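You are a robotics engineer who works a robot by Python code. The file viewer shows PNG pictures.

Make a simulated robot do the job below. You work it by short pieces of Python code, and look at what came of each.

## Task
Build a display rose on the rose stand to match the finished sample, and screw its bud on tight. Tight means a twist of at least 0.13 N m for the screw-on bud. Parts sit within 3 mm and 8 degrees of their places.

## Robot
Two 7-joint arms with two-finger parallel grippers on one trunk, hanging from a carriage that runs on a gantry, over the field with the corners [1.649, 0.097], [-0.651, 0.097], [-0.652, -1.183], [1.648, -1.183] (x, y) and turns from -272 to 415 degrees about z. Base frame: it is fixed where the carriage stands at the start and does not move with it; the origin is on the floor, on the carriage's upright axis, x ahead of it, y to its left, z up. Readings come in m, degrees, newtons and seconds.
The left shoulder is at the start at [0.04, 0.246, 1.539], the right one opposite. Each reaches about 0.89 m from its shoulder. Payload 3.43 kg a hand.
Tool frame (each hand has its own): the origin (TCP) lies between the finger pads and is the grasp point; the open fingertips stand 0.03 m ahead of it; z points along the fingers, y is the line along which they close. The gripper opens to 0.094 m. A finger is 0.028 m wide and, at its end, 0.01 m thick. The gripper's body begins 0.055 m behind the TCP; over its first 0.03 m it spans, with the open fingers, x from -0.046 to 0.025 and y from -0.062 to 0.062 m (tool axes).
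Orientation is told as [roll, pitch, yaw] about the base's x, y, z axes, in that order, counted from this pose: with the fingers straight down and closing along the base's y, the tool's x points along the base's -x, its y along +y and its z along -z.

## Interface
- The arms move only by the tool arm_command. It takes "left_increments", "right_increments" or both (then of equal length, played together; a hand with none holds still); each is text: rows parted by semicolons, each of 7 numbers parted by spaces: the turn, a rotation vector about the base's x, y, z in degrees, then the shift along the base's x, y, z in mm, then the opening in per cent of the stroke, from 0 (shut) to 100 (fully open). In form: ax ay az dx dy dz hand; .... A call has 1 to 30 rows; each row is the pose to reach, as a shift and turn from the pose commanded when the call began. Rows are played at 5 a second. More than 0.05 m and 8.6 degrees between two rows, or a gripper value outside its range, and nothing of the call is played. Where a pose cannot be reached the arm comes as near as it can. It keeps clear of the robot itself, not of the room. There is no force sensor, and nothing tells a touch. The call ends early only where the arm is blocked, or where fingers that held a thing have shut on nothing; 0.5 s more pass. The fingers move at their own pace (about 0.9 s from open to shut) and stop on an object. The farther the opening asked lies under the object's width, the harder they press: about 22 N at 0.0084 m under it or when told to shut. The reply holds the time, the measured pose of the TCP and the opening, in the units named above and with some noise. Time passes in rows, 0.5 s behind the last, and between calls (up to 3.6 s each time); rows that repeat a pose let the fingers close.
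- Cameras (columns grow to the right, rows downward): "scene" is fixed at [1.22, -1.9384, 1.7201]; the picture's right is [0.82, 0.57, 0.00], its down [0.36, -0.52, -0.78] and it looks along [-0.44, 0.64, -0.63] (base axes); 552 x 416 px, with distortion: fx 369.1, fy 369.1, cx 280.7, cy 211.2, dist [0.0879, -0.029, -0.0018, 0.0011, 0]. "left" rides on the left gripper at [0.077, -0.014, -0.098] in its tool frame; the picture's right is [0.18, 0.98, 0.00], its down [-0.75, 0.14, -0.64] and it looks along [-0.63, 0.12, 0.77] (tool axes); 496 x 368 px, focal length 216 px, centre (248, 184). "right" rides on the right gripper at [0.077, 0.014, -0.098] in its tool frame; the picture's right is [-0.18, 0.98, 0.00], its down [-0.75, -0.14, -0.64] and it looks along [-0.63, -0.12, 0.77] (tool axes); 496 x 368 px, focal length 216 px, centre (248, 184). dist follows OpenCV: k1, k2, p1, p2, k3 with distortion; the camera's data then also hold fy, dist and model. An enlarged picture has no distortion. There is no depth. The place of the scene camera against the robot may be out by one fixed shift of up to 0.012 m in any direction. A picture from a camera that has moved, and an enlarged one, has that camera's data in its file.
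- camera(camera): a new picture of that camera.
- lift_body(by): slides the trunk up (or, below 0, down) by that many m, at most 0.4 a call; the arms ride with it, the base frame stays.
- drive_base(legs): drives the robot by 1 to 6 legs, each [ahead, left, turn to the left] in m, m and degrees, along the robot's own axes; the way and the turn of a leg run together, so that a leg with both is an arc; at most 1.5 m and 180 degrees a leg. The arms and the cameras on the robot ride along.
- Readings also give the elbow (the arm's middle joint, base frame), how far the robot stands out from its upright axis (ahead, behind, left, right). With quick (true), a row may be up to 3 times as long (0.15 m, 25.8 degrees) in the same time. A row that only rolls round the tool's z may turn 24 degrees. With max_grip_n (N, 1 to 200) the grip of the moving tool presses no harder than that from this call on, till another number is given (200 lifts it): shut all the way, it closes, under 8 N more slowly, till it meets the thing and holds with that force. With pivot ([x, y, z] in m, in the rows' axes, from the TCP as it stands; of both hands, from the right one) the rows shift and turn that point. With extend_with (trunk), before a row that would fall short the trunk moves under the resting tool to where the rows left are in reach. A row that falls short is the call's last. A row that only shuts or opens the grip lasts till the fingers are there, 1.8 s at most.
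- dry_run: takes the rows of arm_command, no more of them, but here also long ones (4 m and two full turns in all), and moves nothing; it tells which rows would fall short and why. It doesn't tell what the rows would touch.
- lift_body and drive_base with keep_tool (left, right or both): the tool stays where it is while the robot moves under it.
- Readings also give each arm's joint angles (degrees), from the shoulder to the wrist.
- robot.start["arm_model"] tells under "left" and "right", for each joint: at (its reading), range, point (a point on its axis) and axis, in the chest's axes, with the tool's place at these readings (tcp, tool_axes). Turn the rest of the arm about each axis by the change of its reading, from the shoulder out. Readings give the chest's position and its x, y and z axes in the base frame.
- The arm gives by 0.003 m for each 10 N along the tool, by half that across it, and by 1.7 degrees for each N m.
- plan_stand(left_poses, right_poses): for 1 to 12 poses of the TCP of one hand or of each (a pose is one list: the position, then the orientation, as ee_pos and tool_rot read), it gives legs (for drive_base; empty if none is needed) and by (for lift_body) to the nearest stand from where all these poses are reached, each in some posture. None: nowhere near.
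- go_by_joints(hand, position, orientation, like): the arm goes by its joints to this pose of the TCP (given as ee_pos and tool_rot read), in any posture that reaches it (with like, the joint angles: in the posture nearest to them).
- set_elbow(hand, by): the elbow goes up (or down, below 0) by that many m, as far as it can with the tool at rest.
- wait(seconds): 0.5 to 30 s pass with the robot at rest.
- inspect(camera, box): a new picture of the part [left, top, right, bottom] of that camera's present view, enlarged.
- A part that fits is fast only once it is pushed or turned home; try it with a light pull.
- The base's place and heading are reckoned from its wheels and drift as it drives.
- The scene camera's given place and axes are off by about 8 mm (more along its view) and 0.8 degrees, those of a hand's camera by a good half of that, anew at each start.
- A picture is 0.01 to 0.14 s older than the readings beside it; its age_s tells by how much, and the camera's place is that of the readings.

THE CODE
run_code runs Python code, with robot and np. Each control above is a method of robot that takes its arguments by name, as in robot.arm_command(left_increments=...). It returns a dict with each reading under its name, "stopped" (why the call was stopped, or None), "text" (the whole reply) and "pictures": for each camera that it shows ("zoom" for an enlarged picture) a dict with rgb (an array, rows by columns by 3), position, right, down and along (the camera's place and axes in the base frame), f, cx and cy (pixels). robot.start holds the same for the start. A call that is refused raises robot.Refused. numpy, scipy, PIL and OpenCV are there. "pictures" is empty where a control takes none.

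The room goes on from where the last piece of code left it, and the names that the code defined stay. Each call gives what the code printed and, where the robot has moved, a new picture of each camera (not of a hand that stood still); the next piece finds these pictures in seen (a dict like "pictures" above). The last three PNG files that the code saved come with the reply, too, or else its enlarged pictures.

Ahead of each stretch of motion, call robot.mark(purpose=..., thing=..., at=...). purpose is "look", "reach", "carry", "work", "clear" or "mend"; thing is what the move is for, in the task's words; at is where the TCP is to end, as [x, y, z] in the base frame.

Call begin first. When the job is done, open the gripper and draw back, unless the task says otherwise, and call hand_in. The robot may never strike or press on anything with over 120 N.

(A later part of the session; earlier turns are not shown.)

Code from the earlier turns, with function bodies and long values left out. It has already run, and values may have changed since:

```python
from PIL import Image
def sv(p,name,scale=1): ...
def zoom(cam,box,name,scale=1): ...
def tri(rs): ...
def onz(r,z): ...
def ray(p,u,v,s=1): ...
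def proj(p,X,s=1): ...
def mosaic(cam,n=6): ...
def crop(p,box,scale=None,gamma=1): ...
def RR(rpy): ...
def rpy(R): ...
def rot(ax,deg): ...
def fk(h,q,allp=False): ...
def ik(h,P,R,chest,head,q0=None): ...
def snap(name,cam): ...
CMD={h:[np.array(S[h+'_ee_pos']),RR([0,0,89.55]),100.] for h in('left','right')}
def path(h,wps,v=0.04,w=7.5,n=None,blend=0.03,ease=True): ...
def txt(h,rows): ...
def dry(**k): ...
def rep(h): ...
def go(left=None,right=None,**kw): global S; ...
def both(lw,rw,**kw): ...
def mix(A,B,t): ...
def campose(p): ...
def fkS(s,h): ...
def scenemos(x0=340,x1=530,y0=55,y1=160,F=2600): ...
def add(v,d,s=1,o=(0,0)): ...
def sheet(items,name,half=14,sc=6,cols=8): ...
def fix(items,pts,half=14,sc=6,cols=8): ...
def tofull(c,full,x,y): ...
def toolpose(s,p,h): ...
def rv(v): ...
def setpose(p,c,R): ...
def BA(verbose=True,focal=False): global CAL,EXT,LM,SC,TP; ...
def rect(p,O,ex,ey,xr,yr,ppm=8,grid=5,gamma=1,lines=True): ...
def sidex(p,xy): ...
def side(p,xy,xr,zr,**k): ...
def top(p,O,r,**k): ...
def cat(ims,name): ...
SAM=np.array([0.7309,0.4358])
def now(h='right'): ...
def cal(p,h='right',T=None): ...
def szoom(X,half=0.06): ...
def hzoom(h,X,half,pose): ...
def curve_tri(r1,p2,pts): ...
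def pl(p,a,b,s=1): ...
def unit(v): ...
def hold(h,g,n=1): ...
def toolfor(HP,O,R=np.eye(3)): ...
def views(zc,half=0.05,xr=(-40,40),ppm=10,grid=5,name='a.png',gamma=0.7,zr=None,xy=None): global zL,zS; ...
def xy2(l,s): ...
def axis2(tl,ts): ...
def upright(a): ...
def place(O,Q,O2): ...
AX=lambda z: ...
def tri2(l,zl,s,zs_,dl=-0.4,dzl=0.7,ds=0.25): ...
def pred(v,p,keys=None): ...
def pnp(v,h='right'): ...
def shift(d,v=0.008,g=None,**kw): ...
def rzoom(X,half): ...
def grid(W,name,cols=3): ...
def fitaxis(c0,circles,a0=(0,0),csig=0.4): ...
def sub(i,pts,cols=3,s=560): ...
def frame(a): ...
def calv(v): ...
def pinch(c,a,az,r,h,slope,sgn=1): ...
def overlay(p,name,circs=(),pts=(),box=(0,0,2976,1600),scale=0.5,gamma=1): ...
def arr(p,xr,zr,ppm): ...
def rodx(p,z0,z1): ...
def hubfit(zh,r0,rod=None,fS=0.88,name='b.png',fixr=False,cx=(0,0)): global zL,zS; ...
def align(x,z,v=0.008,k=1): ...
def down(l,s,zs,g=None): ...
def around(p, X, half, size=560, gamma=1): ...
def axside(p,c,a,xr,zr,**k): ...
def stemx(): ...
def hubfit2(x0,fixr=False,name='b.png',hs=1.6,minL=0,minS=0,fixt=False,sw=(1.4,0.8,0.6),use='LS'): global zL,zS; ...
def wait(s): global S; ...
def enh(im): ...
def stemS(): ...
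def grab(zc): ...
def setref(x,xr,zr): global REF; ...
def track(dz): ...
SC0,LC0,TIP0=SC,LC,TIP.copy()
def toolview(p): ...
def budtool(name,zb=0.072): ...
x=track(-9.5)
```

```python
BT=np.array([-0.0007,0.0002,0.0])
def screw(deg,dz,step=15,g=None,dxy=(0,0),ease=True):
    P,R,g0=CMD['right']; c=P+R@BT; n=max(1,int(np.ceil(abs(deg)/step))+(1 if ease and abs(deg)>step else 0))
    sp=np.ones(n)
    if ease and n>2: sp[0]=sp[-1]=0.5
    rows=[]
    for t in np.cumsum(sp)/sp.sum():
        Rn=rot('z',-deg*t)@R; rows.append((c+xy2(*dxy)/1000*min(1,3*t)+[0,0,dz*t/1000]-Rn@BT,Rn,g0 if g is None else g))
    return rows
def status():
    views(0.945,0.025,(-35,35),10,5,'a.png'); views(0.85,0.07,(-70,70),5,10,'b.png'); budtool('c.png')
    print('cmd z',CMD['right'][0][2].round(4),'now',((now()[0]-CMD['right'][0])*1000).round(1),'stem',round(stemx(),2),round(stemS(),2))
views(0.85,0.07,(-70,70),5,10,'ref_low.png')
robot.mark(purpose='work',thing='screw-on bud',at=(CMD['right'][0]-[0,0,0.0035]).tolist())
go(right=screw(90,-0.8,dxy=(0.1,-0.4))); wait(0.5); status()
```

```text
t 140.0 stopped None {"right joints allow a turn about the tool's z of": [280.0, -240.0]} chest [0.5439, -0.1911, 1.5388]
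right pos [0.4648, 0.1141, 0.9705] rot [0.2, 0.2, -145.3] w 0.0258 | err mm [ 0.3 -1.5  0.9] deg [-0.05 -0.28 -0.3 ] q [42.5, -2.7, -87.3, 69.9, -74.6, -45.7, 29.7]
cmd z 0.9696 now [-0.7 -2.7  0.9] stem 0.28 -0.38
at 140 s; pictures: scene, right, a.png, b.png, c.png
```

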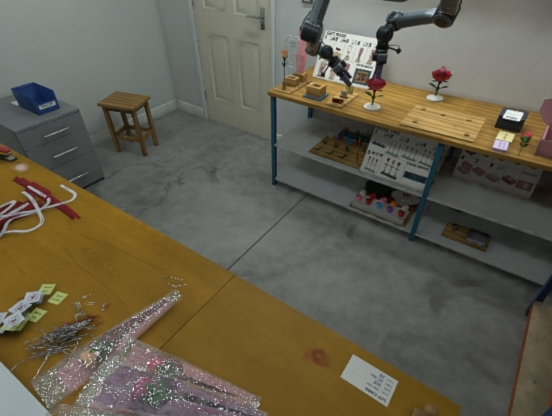

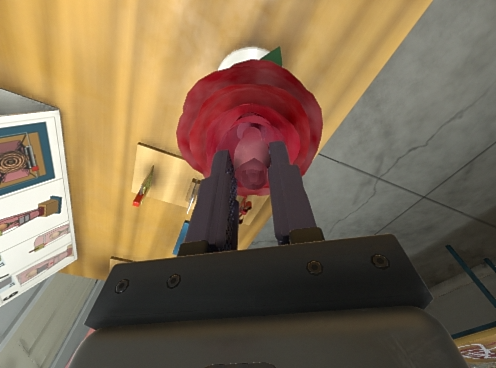

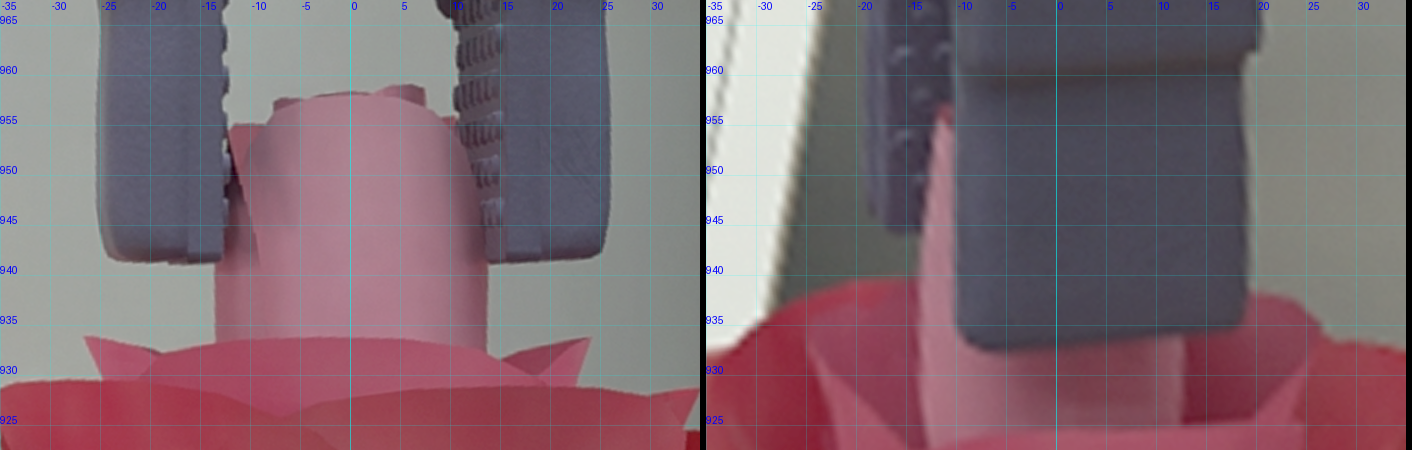

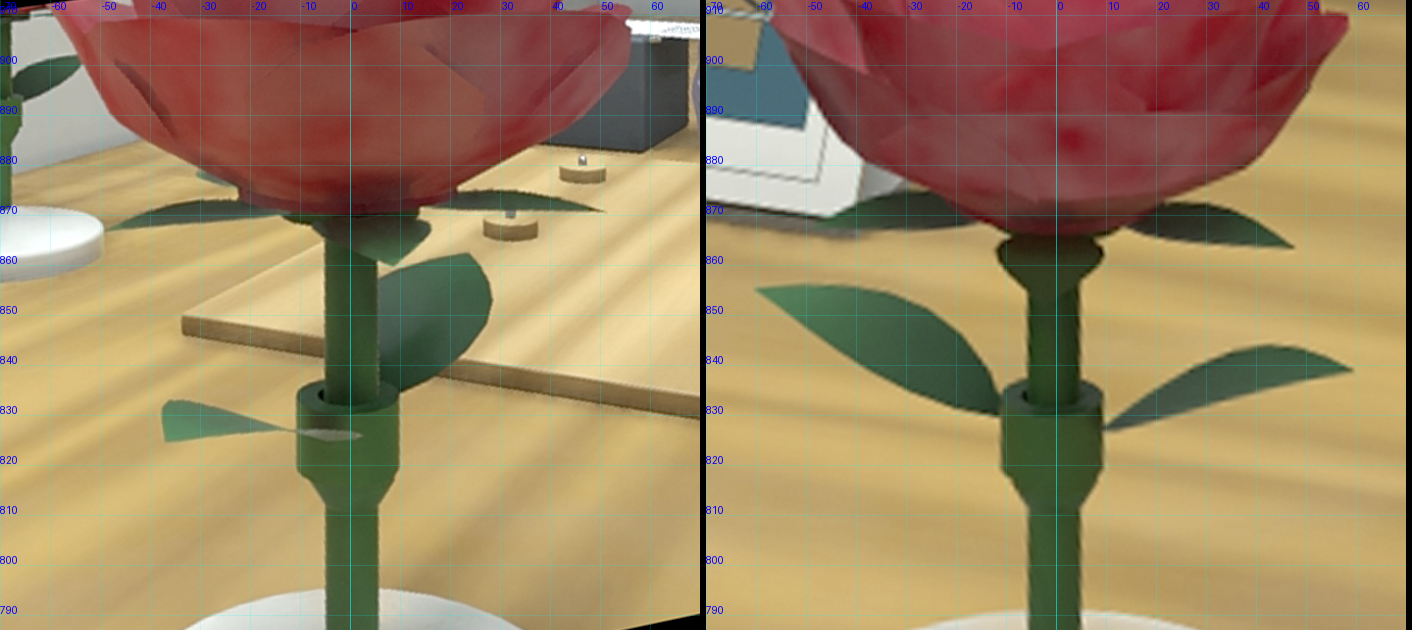

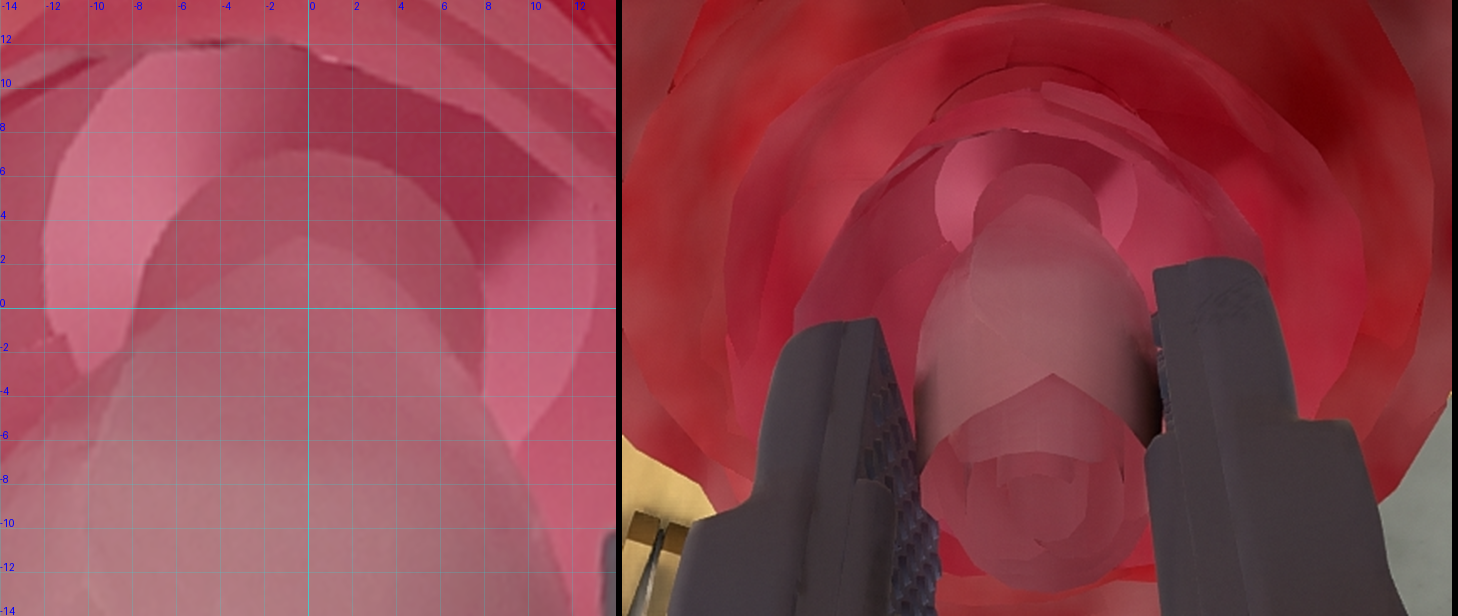

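```python
TIP=TIP0+xy2(0.28+0.5,-0.38-0.25)/1000; print(TIP)
azL=55; RLh=RR([0,-48,azL]); ea=np.array([np.cos(np.radians(azL)),np.sin(np.radians(azL)),0])
corner=np.r_[TIP[:2],0.7728]-0.036*ea; PLh=corner-RLh@[0.014,0,0.03]
# left offset between true and commanded pose
OFFL=TP['L3'][0]-CMD['left'][0]; print(OFFL,PLh,PLh+RLh@EXT['left'][0],[((PLh+RLh@[-0.046,y,-0.055]-AX(0))*1000).round() for y in(-.05,0,.05)])
pre=PLh+[0,0,0.007]
rows=path('left',[(PLh-0.03*ea+[0,0,0.028],RLh,32),(pre-OFFL,RLh,32)],v=0.025,w=6,blend=0.015)
for P_,R_,g in rows: print(P_,(P_+R_@EXT['left'][0]).round(3),round(g))
r=dry(left=rows)
```

```text
[0.4637 0.1128 0.9056]
[-0.0013  0.0019  0.0015] [0.4357 0.0727 0.8033] [ 0.3749 -0.0316  0.8074] [array([  7., -77., 874.]), array([-34., -48., 874.]), array([-75., -20., 874.])]
[0.3205 0.0466 0.9186] [ 0.221 -0.022  0.929] 95
[0.3348 0.0469 0.9058] [ 0.24  -0.028  0.915] 86
[0.3528 0.0471 0.8898] [ 0.265 -0.035  0.898] 74
[0.3707 0.0474 0.8738] [ 0.289 -0.042  0.881] 63
[0.3886 0.0477 0.8579] [ 0.315 -0.048  0.864] 51
[0.4066 0.048  0.8419] [ 0.34  -0.053  0.847] 40
[0.4223 0.0537 0.8264] [ 0.361 -0.051  0.831] 32
[0.4322 0.065  0.8146] [ 0.371 -0.039  0.819] 32
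[0.437  0.0709 0.8088] [ 0.376 -0.034  0.813] 32
every row is in reach
at 140 s; pictures: scene
```

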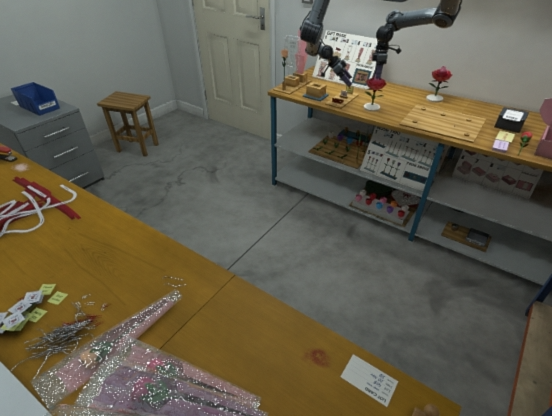

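```python
robot.mark(purpose='reach',thing='rose stand',at=PLh.tolist())
go(left=rows); rep('right')
snap('L4','left'); p=calv('L4'); T=now('left'); print((T[0]-PLh)*1000, T[0]+T[1]@[0.014,0,0.03])
sv(crop(p,[500,300,2500,1700],0.6,0.8),'a.png'); z=szoom(AX(0.83),0.09); sv(z,'b.png',2)
```

```text
t 143.2 stopped None {"left joints allow a turn about the tool's z of": [250.0, -20.0]} chest [0.5438, -0.1911, 1.5385]
left pos [0.4362, 0.071, 0.8103] rot [-0.1, -48.0, 55.1] w 0.0304 | err mm [-0.8  0.1  1.5] deg [-0.04 -0.05  0.03] q [-24.2, -7.3, 8.0, 66.1, -29.0, -3.5, -33.8]
right pos [0.465, 0.1136, 0.9703] rot [0.2, 0.3, -145.1] w 0.0258 | err mm [ 0.5 -2.   0.7] deg [ 0.01 -0.36 -0.1 ] q [42.4, -2.6, -87.4, 70.1, -74.6, -45.8, 29.8]
[-0.271  -2.0551  6.3674] [0.4428 0.0812 0.7792]
at 143 s; pictures: scene, left, a.png, b.png
```

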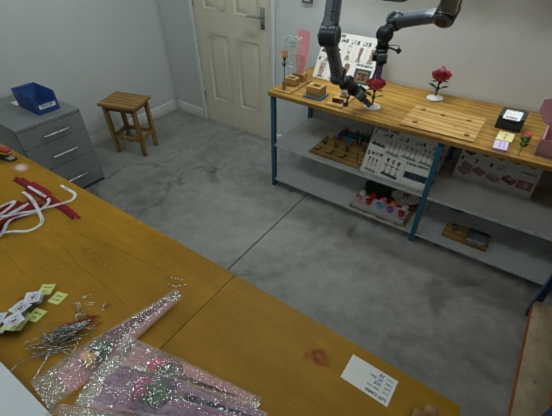

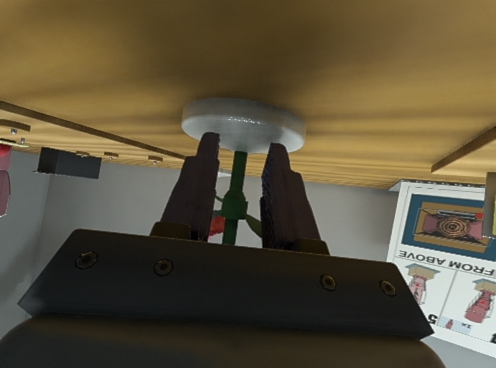

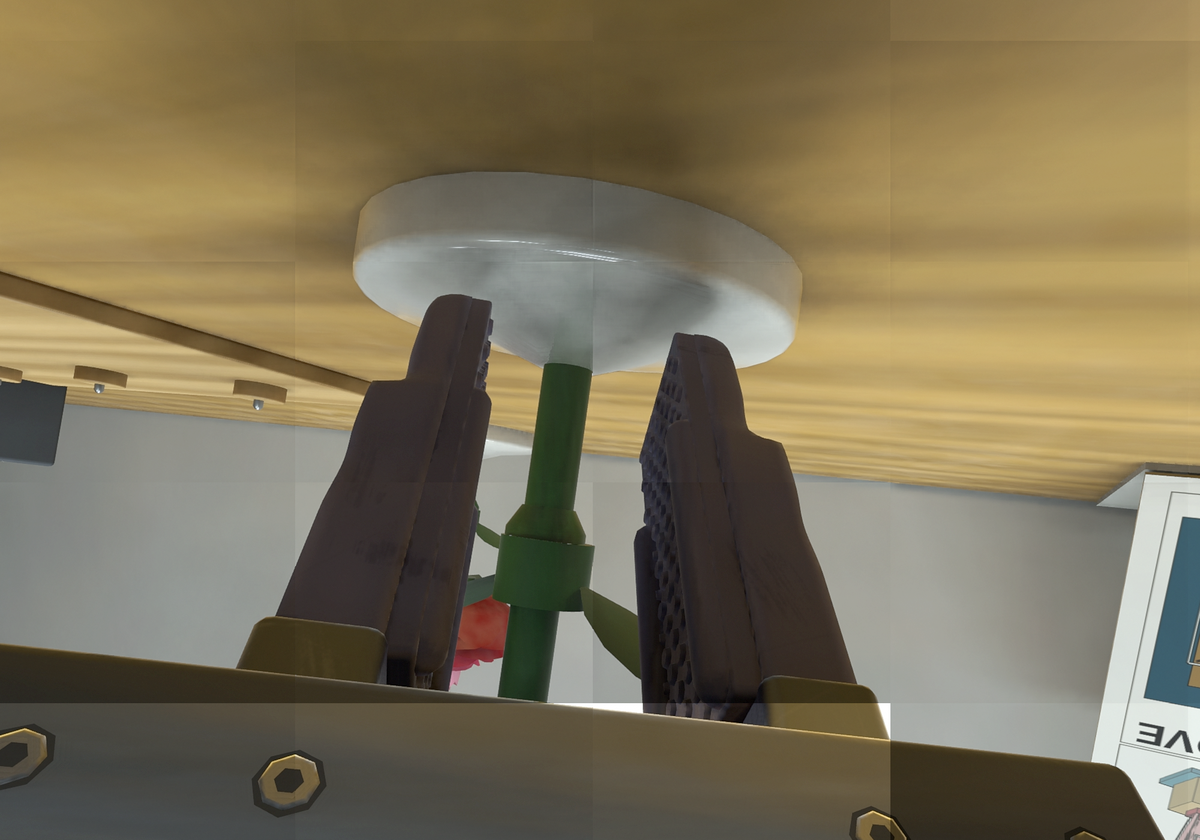

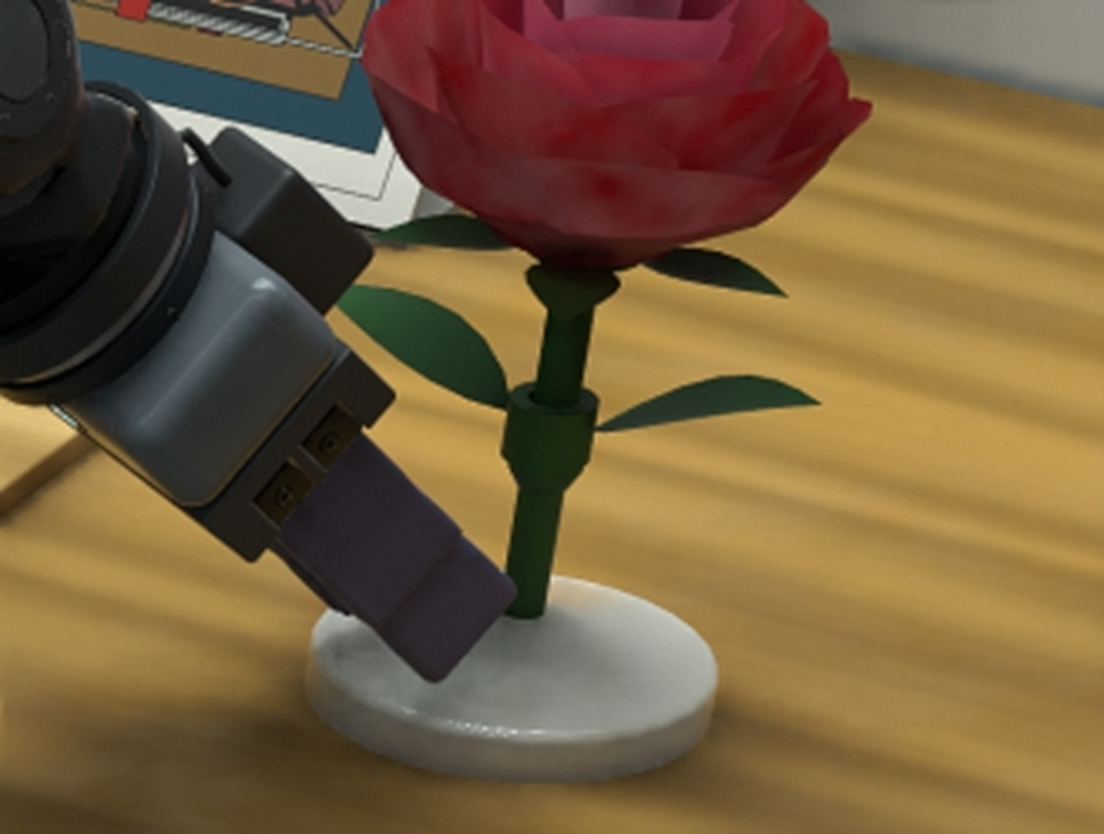

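```python
import inspect as _i
p=szoom(AX(0.85),0.12); ref0=p
Image.fromarray(p['rgb']).resize((1104,832),Image.LANCZOS).save('a.png')
pl=robot.camera(camera='left')['pictures']['left']; refL0=pl
Image.fromarray(pl['rgb']).resize((992,736),Image.LANCZOS).save('b.png')
pr=robot.camera(camera='right')['pictures']['right']
Image.fromarray(pr['rgb']).resize((992,736),Image.LANCZOS).save('c.png')
print(stemS())
```

```text
0.23578631764480384
at 143 s; pictures: a.png, b.png, c.png
```

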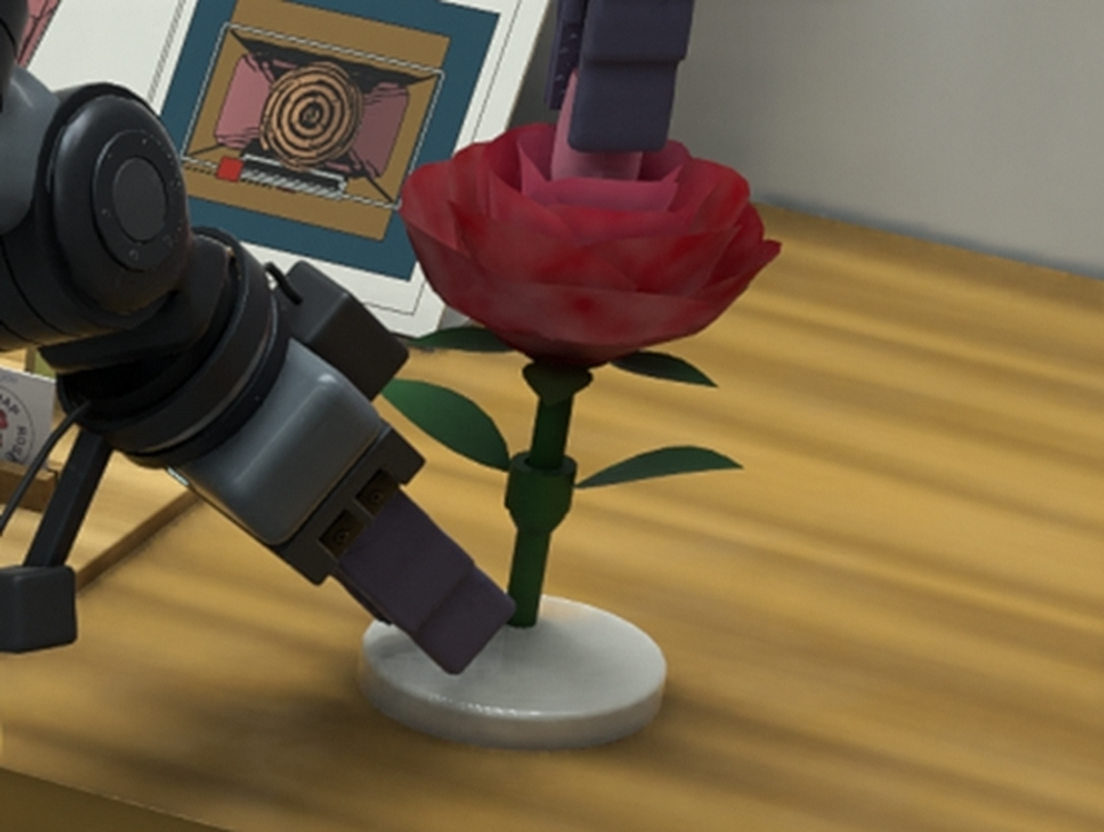

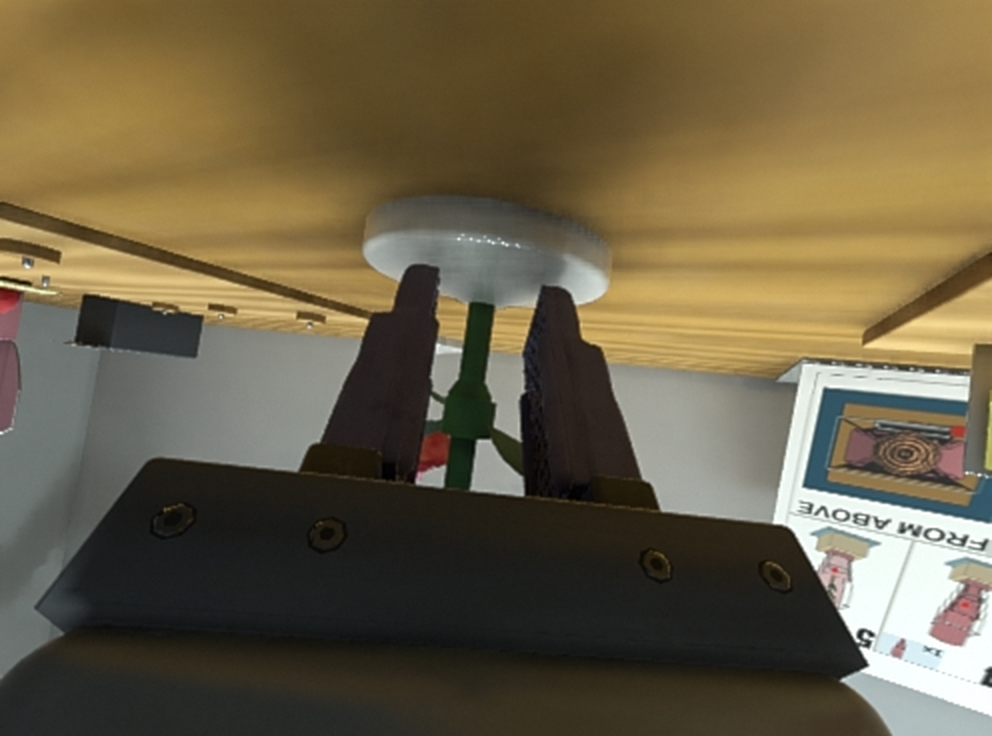

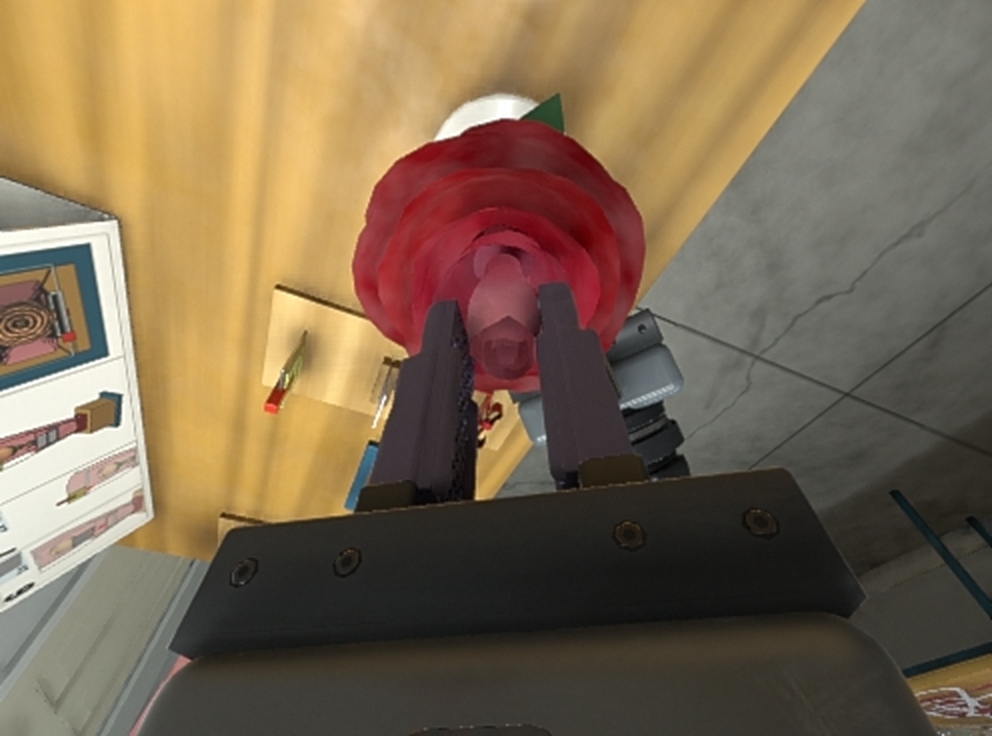

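```python
P0,R0,g0=CMD['left']; P0=P0.copy()
Pe=P0+np.array([0,0,-0.0097])+ea*0.0009
robot.mark(purpose='work',thing='rose stand',at=[float(x) for x in Pe])
rows=[(P0+[0,0,-0.003],R0,g0),(P0+[0,0,-0.006],R0,g0),(P0+[0,0,-0.008]+ea*0.0004,R0,g0),(Pe,R0,g0)]
go(left=rows); rep('right')
print(now('left'), now('right')[0], stemS())
p=szoom(AX(0.85),0.12); ref1=p
Image.fromarray(p['rgb']).resize((1104,832),Image.LANCZOS).save('a.png')
```

```text
t 144.1 stopped None {"left joints allow a turn about the tool's z of": [250.0, -20.0]} chest [0.5436, -0.1912, 1.5388]
left pos [0.436, 0.0716, 0.8052] rot [0.0, -48.3, 55.1] w 0.0304 | err mm [-1.5  0.   6.1] deg [ 23.18 -44.43  51.7 ] q [-23.1, -6.9, 7.9, 63.7, -29.0, -2.0, -34.2]
right pos [0.4645, 0.1136, 0.9693] rot [0.2, 0.3, -145.1] w 0.0258 | err mm [ 0.  -2.  -0.3] deg [-44.29  22.71  51.4 ] q [42.4, -2.5, -87.4, 70.2, -74.5, -45.8, 29.8]
(array([0.435 , 0.0708, 0.8043]), array([[-0.0349, -0.9294,  0.3675],
       [-0.5033,  0.334 ,  0.7969],
       [-0.8634, -0.1572, -0.4794]])) [0.4644 0.1132 0.9699] 0.2832019978716773
at 144 s; pictures: scene, left, a.png
```

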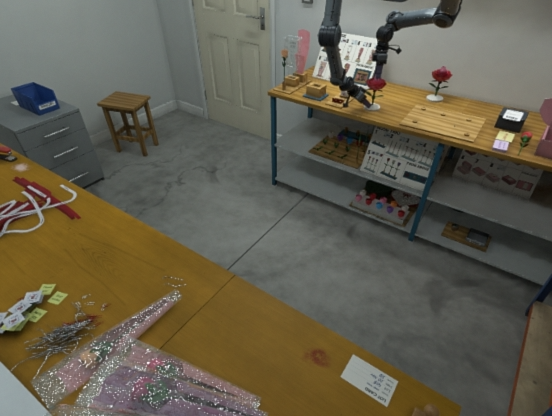

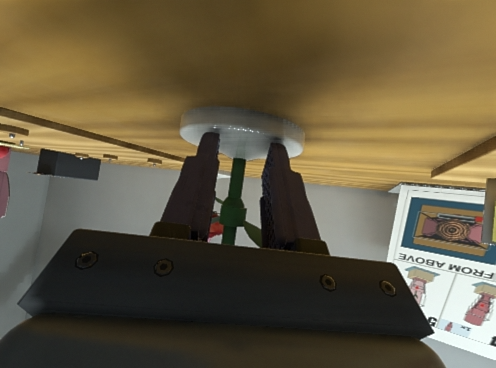

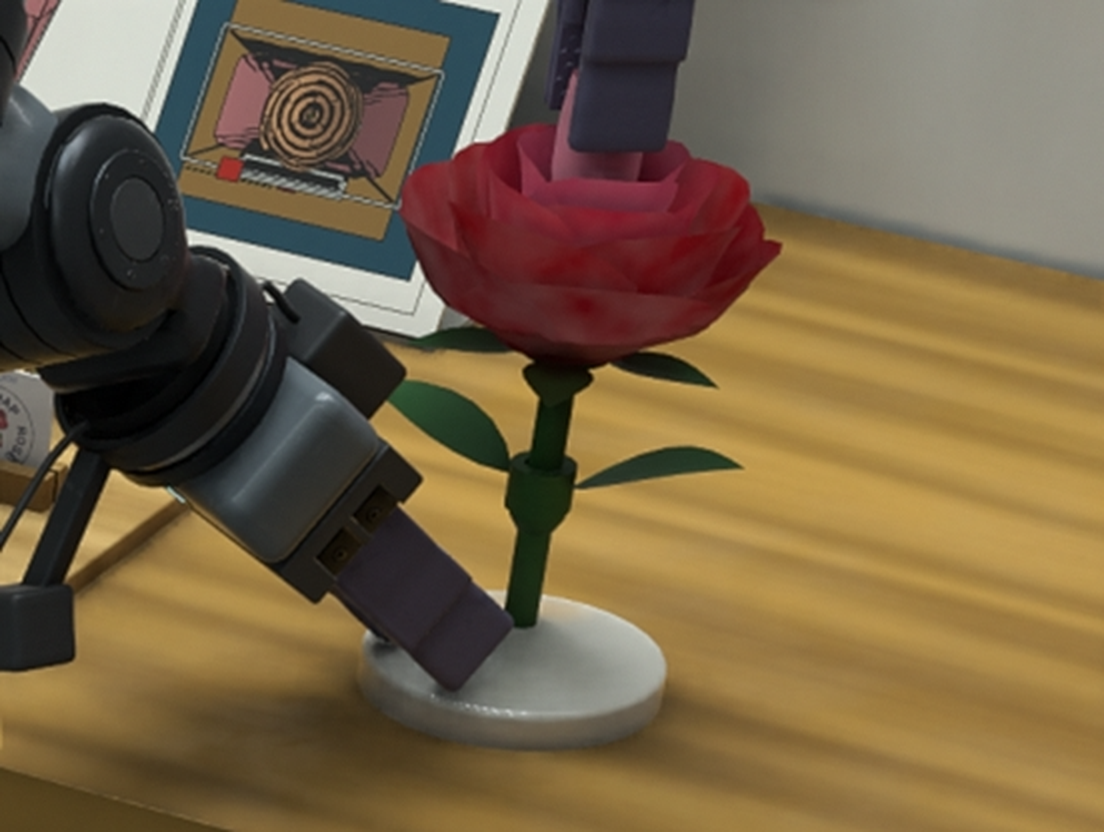

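```python
R0=np.diag([-1.,1,-1])
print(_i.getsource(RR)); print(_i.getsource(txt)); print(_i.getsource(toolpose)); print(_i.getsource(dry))
import types
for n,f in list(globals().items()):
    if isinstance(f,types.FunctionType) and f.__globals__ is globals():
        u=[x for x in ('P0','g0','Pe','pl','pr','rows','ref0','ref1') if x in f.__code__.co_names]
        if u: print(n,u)
rep('left'); rep('right'); print(now('left')[0],rpy(now('left')[1]))
for d in (180,240,270):
    print(d); dry(right=screw(d,-0.8,step=20))
print(robot.start['arm_model']['right'])
```

```text
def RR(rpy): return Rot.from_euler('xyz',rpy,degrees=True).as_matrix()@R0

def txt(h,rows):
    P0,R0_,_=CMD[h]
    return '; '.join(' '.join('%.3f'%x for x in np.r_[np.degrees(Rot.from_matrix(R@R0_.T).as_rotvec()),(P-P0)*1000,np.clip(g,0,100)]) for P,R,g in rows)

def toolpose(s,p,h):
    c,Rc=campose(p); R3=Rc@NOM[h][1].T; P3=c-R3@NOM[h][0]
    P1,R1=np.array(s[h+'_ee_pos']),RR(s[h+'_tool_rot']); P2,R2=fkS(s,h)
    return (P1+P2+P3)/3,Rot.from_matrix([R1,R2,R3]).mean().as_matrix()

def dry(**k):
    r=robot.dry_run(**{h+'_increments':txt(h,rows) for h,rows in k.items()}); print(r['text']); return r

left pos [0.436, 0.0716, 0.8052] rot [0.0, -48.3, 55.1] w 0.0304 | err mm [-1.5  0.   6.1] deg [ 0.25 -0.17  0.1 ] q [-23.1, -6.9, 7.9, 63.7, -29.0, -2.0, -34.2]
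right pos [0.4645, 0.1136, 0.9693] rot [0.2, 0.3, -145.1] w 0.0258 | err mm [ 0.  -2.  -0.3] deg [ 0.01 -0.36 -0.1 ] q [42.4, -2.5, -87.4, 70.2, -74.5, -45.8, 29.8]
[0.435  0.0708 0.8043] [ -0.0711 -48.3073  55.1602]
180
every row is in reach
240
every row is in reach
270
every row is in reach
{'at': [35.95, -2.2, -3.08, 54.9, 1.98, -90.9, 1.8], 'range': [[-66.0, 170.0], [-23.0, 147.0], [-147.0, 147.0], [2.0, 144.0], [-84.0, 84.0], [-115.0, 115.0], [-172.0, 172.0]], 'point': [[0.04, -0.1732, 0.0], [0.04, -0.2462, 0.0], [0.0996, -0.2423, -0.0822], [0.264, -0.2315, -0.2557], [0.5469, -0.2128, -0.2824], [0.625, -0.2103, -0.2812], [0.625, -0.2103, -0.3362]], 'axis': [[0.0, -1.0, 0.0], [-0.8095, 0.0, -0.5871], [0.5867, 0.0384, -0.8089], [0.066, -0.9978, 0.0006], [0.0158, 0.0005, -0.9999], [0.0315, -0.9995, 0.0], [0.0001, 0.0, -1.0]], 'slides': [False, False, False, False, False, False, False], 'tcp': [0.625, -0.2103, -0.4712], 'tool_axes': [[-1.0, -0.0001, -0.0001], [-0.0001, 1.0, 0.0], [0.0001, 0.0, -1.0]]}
at 144 s; pictures: scene
```

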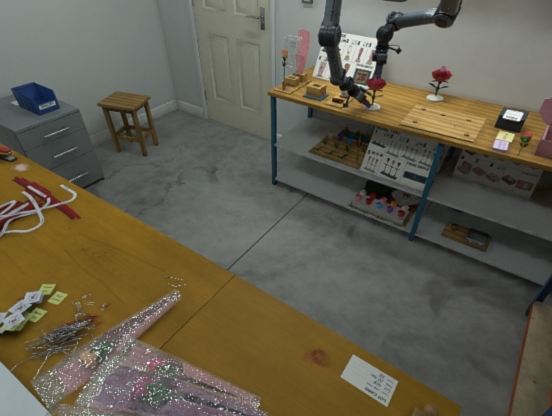

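```python
def budside(name=None):
    p=szoom(AX(0.945),0.05); return side(p,TIP,(-35,35),(922,968),ppm=10)
b0=budside(); bt0=budtool('c.png'); z0=now('right')[0]
rows=screw(135,-0.8,step=20)
robot.mark(purpose='work',thing='screw-on bud',at=[float(x) for x in rows[-1][0]])
go(right=rows); rep('left')
print(z0, now('right')[0], rpy(now('right')[1]), stemS())
cat([b0,budside()],'b.png'); bt1=budtool('c.png')
p=szoom(AX(0.85),0.12); ref2=p
Image.fromarray(p['rgb']).resize((1104,832),Image.LANCZOS).save('a.png')
```

```text
t 146.1 stopped None {"right joints allow a turn about the tool's z of": [150.0, -360.0]} chest [0.5447, -0.1908, 1.539]
right pos [0.4639, 0.1129, 0.9691] rot [-0.2, 0.0, 79.8] w 0.0258 | err mm [-0.2 -1.4  0.3] deg [-0.04 -0.2  -0.2 ] q [16.2, -5.0, -50.2, 72.0, -69.4, -80.2, 128.5]
left pos [0.436, 0.0717, 0.8051] rot [-0.1, -48.3, 55.1] w 0.0304 | err mm [-1.5  0.1  6. ] deg [ 0.21 -0.23  0.03] q [-23.2, -7.0, 7.9, 63.9, -29.0, -2.0, -34.2]
[0.4644 0.1132 0.9699] [0.464  0.1129 0.9693] [-0.2374  0.0715 79.7694] 0.3356876736737302
at 146 s; pictures: scene, right, b.png, c.png, a.png
```

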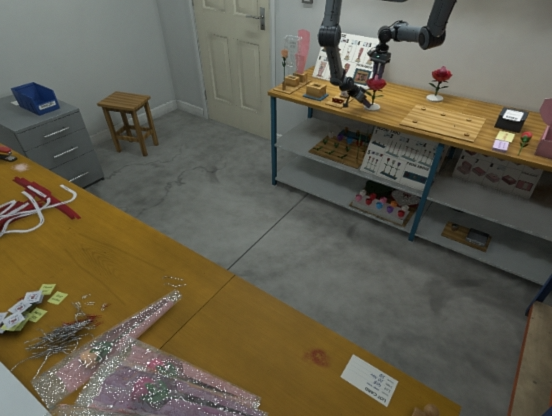

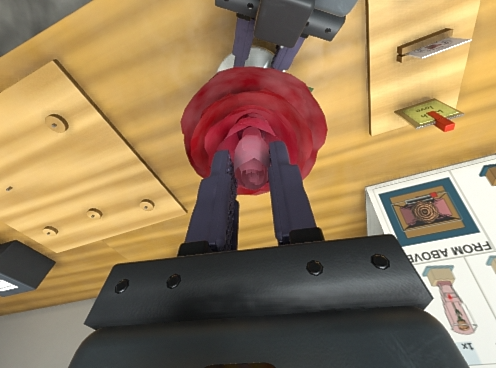

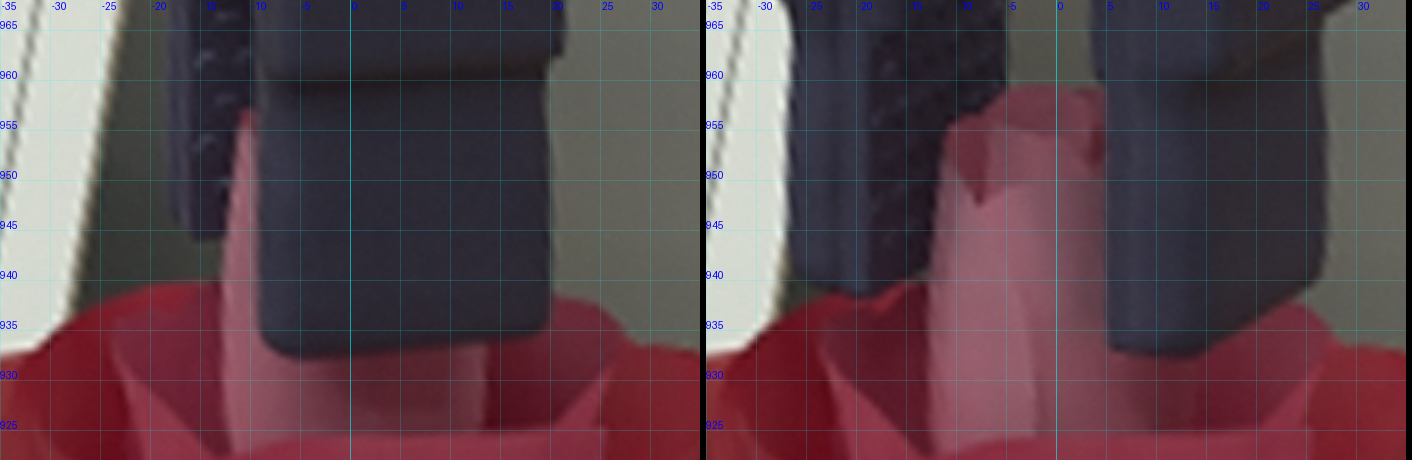

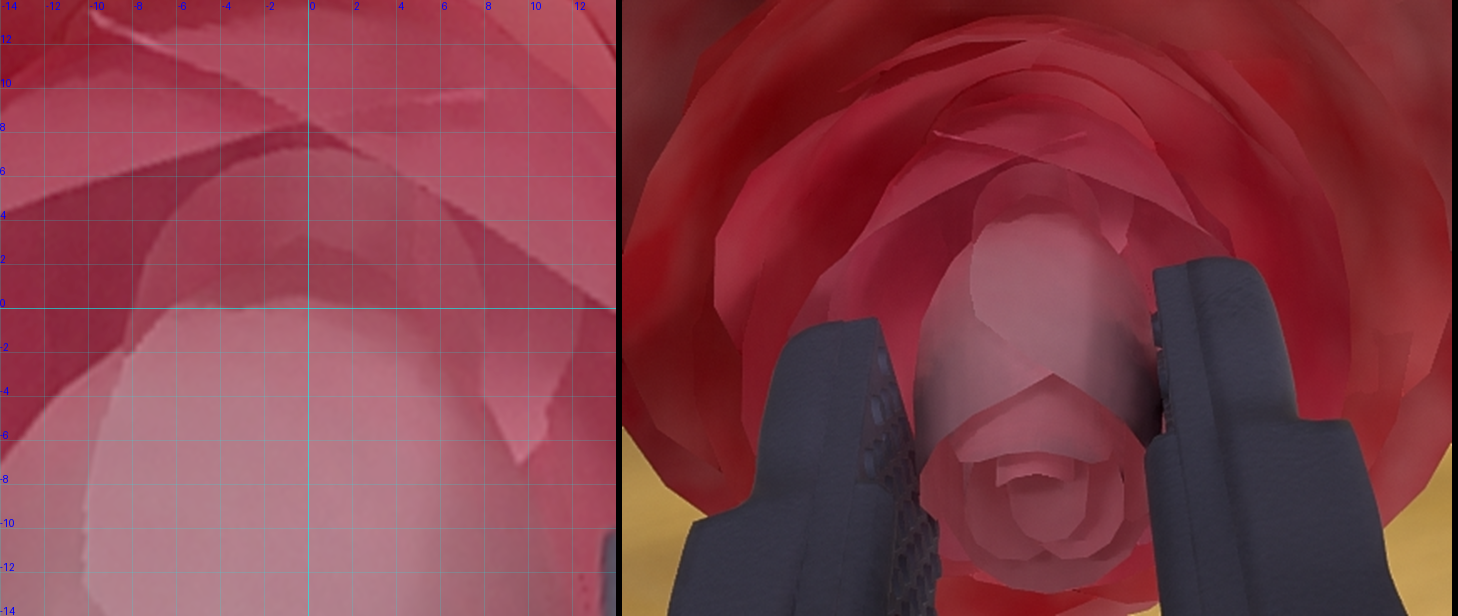

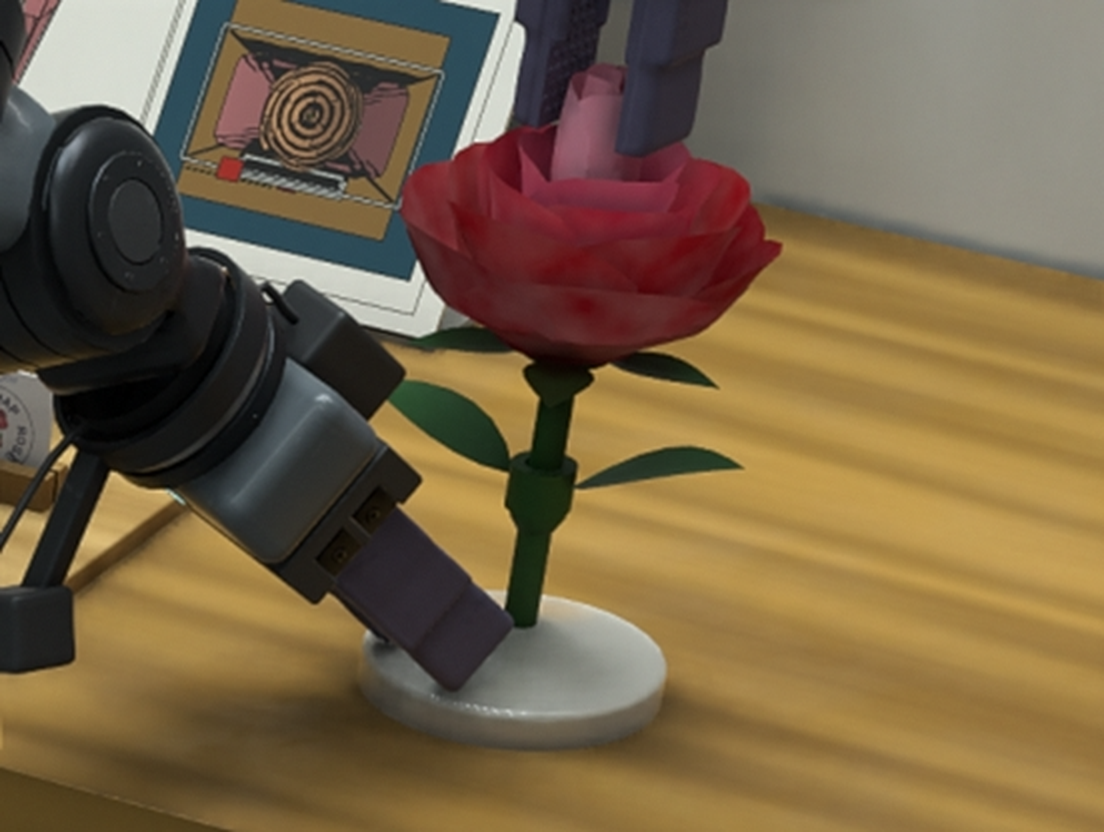

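```python
sm=side(szoom(np.r_[SAM,0.93],0.05),SAM,(-35,35),(922,968),ppm=10)
cat([sm,budside()],'b.png')
def toolside(p): return rect(p,[0.008,0,0],[0,1,0],[0,0,1],(-20,20),(-5,80),ppm=10,grid=5,gamma=.8)
cat([Image.fromarray(bt0['rgb']).resize((830,616),Image.LANCZOS),Image.fromarray(bt1['rgb']).resize((830,616),Image.LANCZOS)],'a.png')
cat([toolside(bt0),toolside(bt1)],'c.png')
print(bt0['rgb'].shape)
```

```text
(368, 496, 3)
at 146 s; pictures: b.png, a.png, c.png
```

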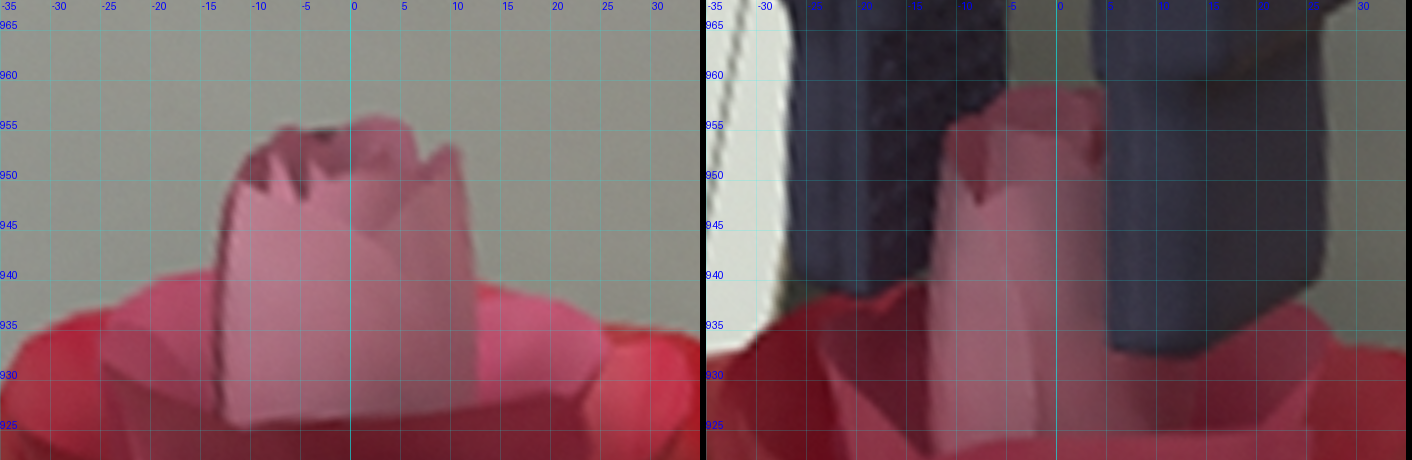

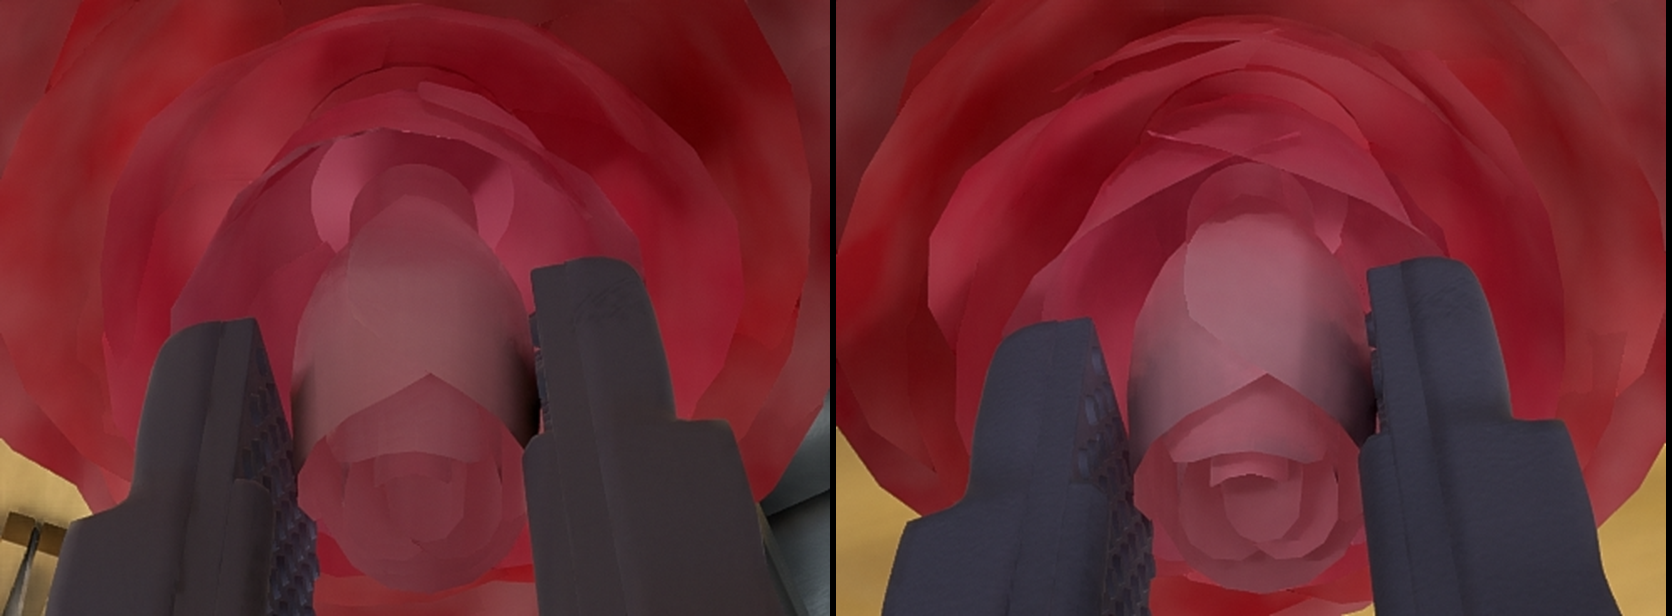

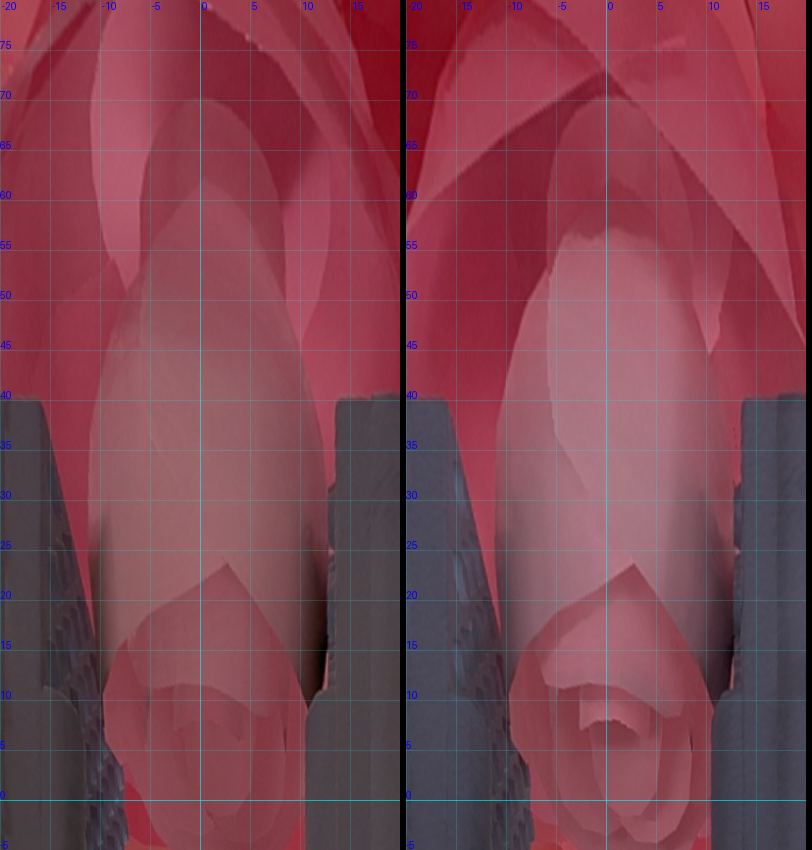

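```python
rows=screw(120,-0.9,step=17)
dry(right=rows)
robot.mark(purpose='work',thing='screw-on bud',at=[float(x) for x in rows[-1][0]])
b0=budside(); z0=now('right')[0]
go(right=rows); rep('left')
print(z0, now('right')[0], CMD['right'][0], rpy(now('right')[1]), stemS())
cat([b0,budside()],'b.png'); bt2=budtool('c.png')
p=szoom(AX(0.85),0.12); ref2=p
Image.fromarray(p['rgb']).resize((1104,832),Image.LANCZOS).save('a.png')
```

```text
every row is in reach
t 148.3 stopped None {"right joints allow a turn about the tool's z of": [20.0, -360.0]} chest [0.5448, -0.1909, 1.5386]
right pos [0.4644, 0.114, 0.97] rot [-0.3, -0.2, -40.2] w 0.0258 | err mm [ 1.  -1.3  2.1] deg [-0.36  0.04 -0.2 ] q [2.8, -6.7, -54.9, 80.4, 30.4, -87.4, 154.5]
left pos [0.436, 0.0718, 0.8051] rot [0.0, -48.3, 55.1] w 0.0304 | err mm [-1.5  0.2  6. ] deg [ 0.25 -0.17  0.1 ] q [-23.2, -7.0, 7.9, 64.0, -29.0, -2.1, -34.2]
[0.464  0.1129 0.9693] [0.4644 0.1139 0.9689] [0.4634 0.1153 0.9679] [ -0.2716  -0.2687 -40.2121] 0.35020877254483107
at 148 s; pictures: scene, right, b.png, c.png, a.png
```

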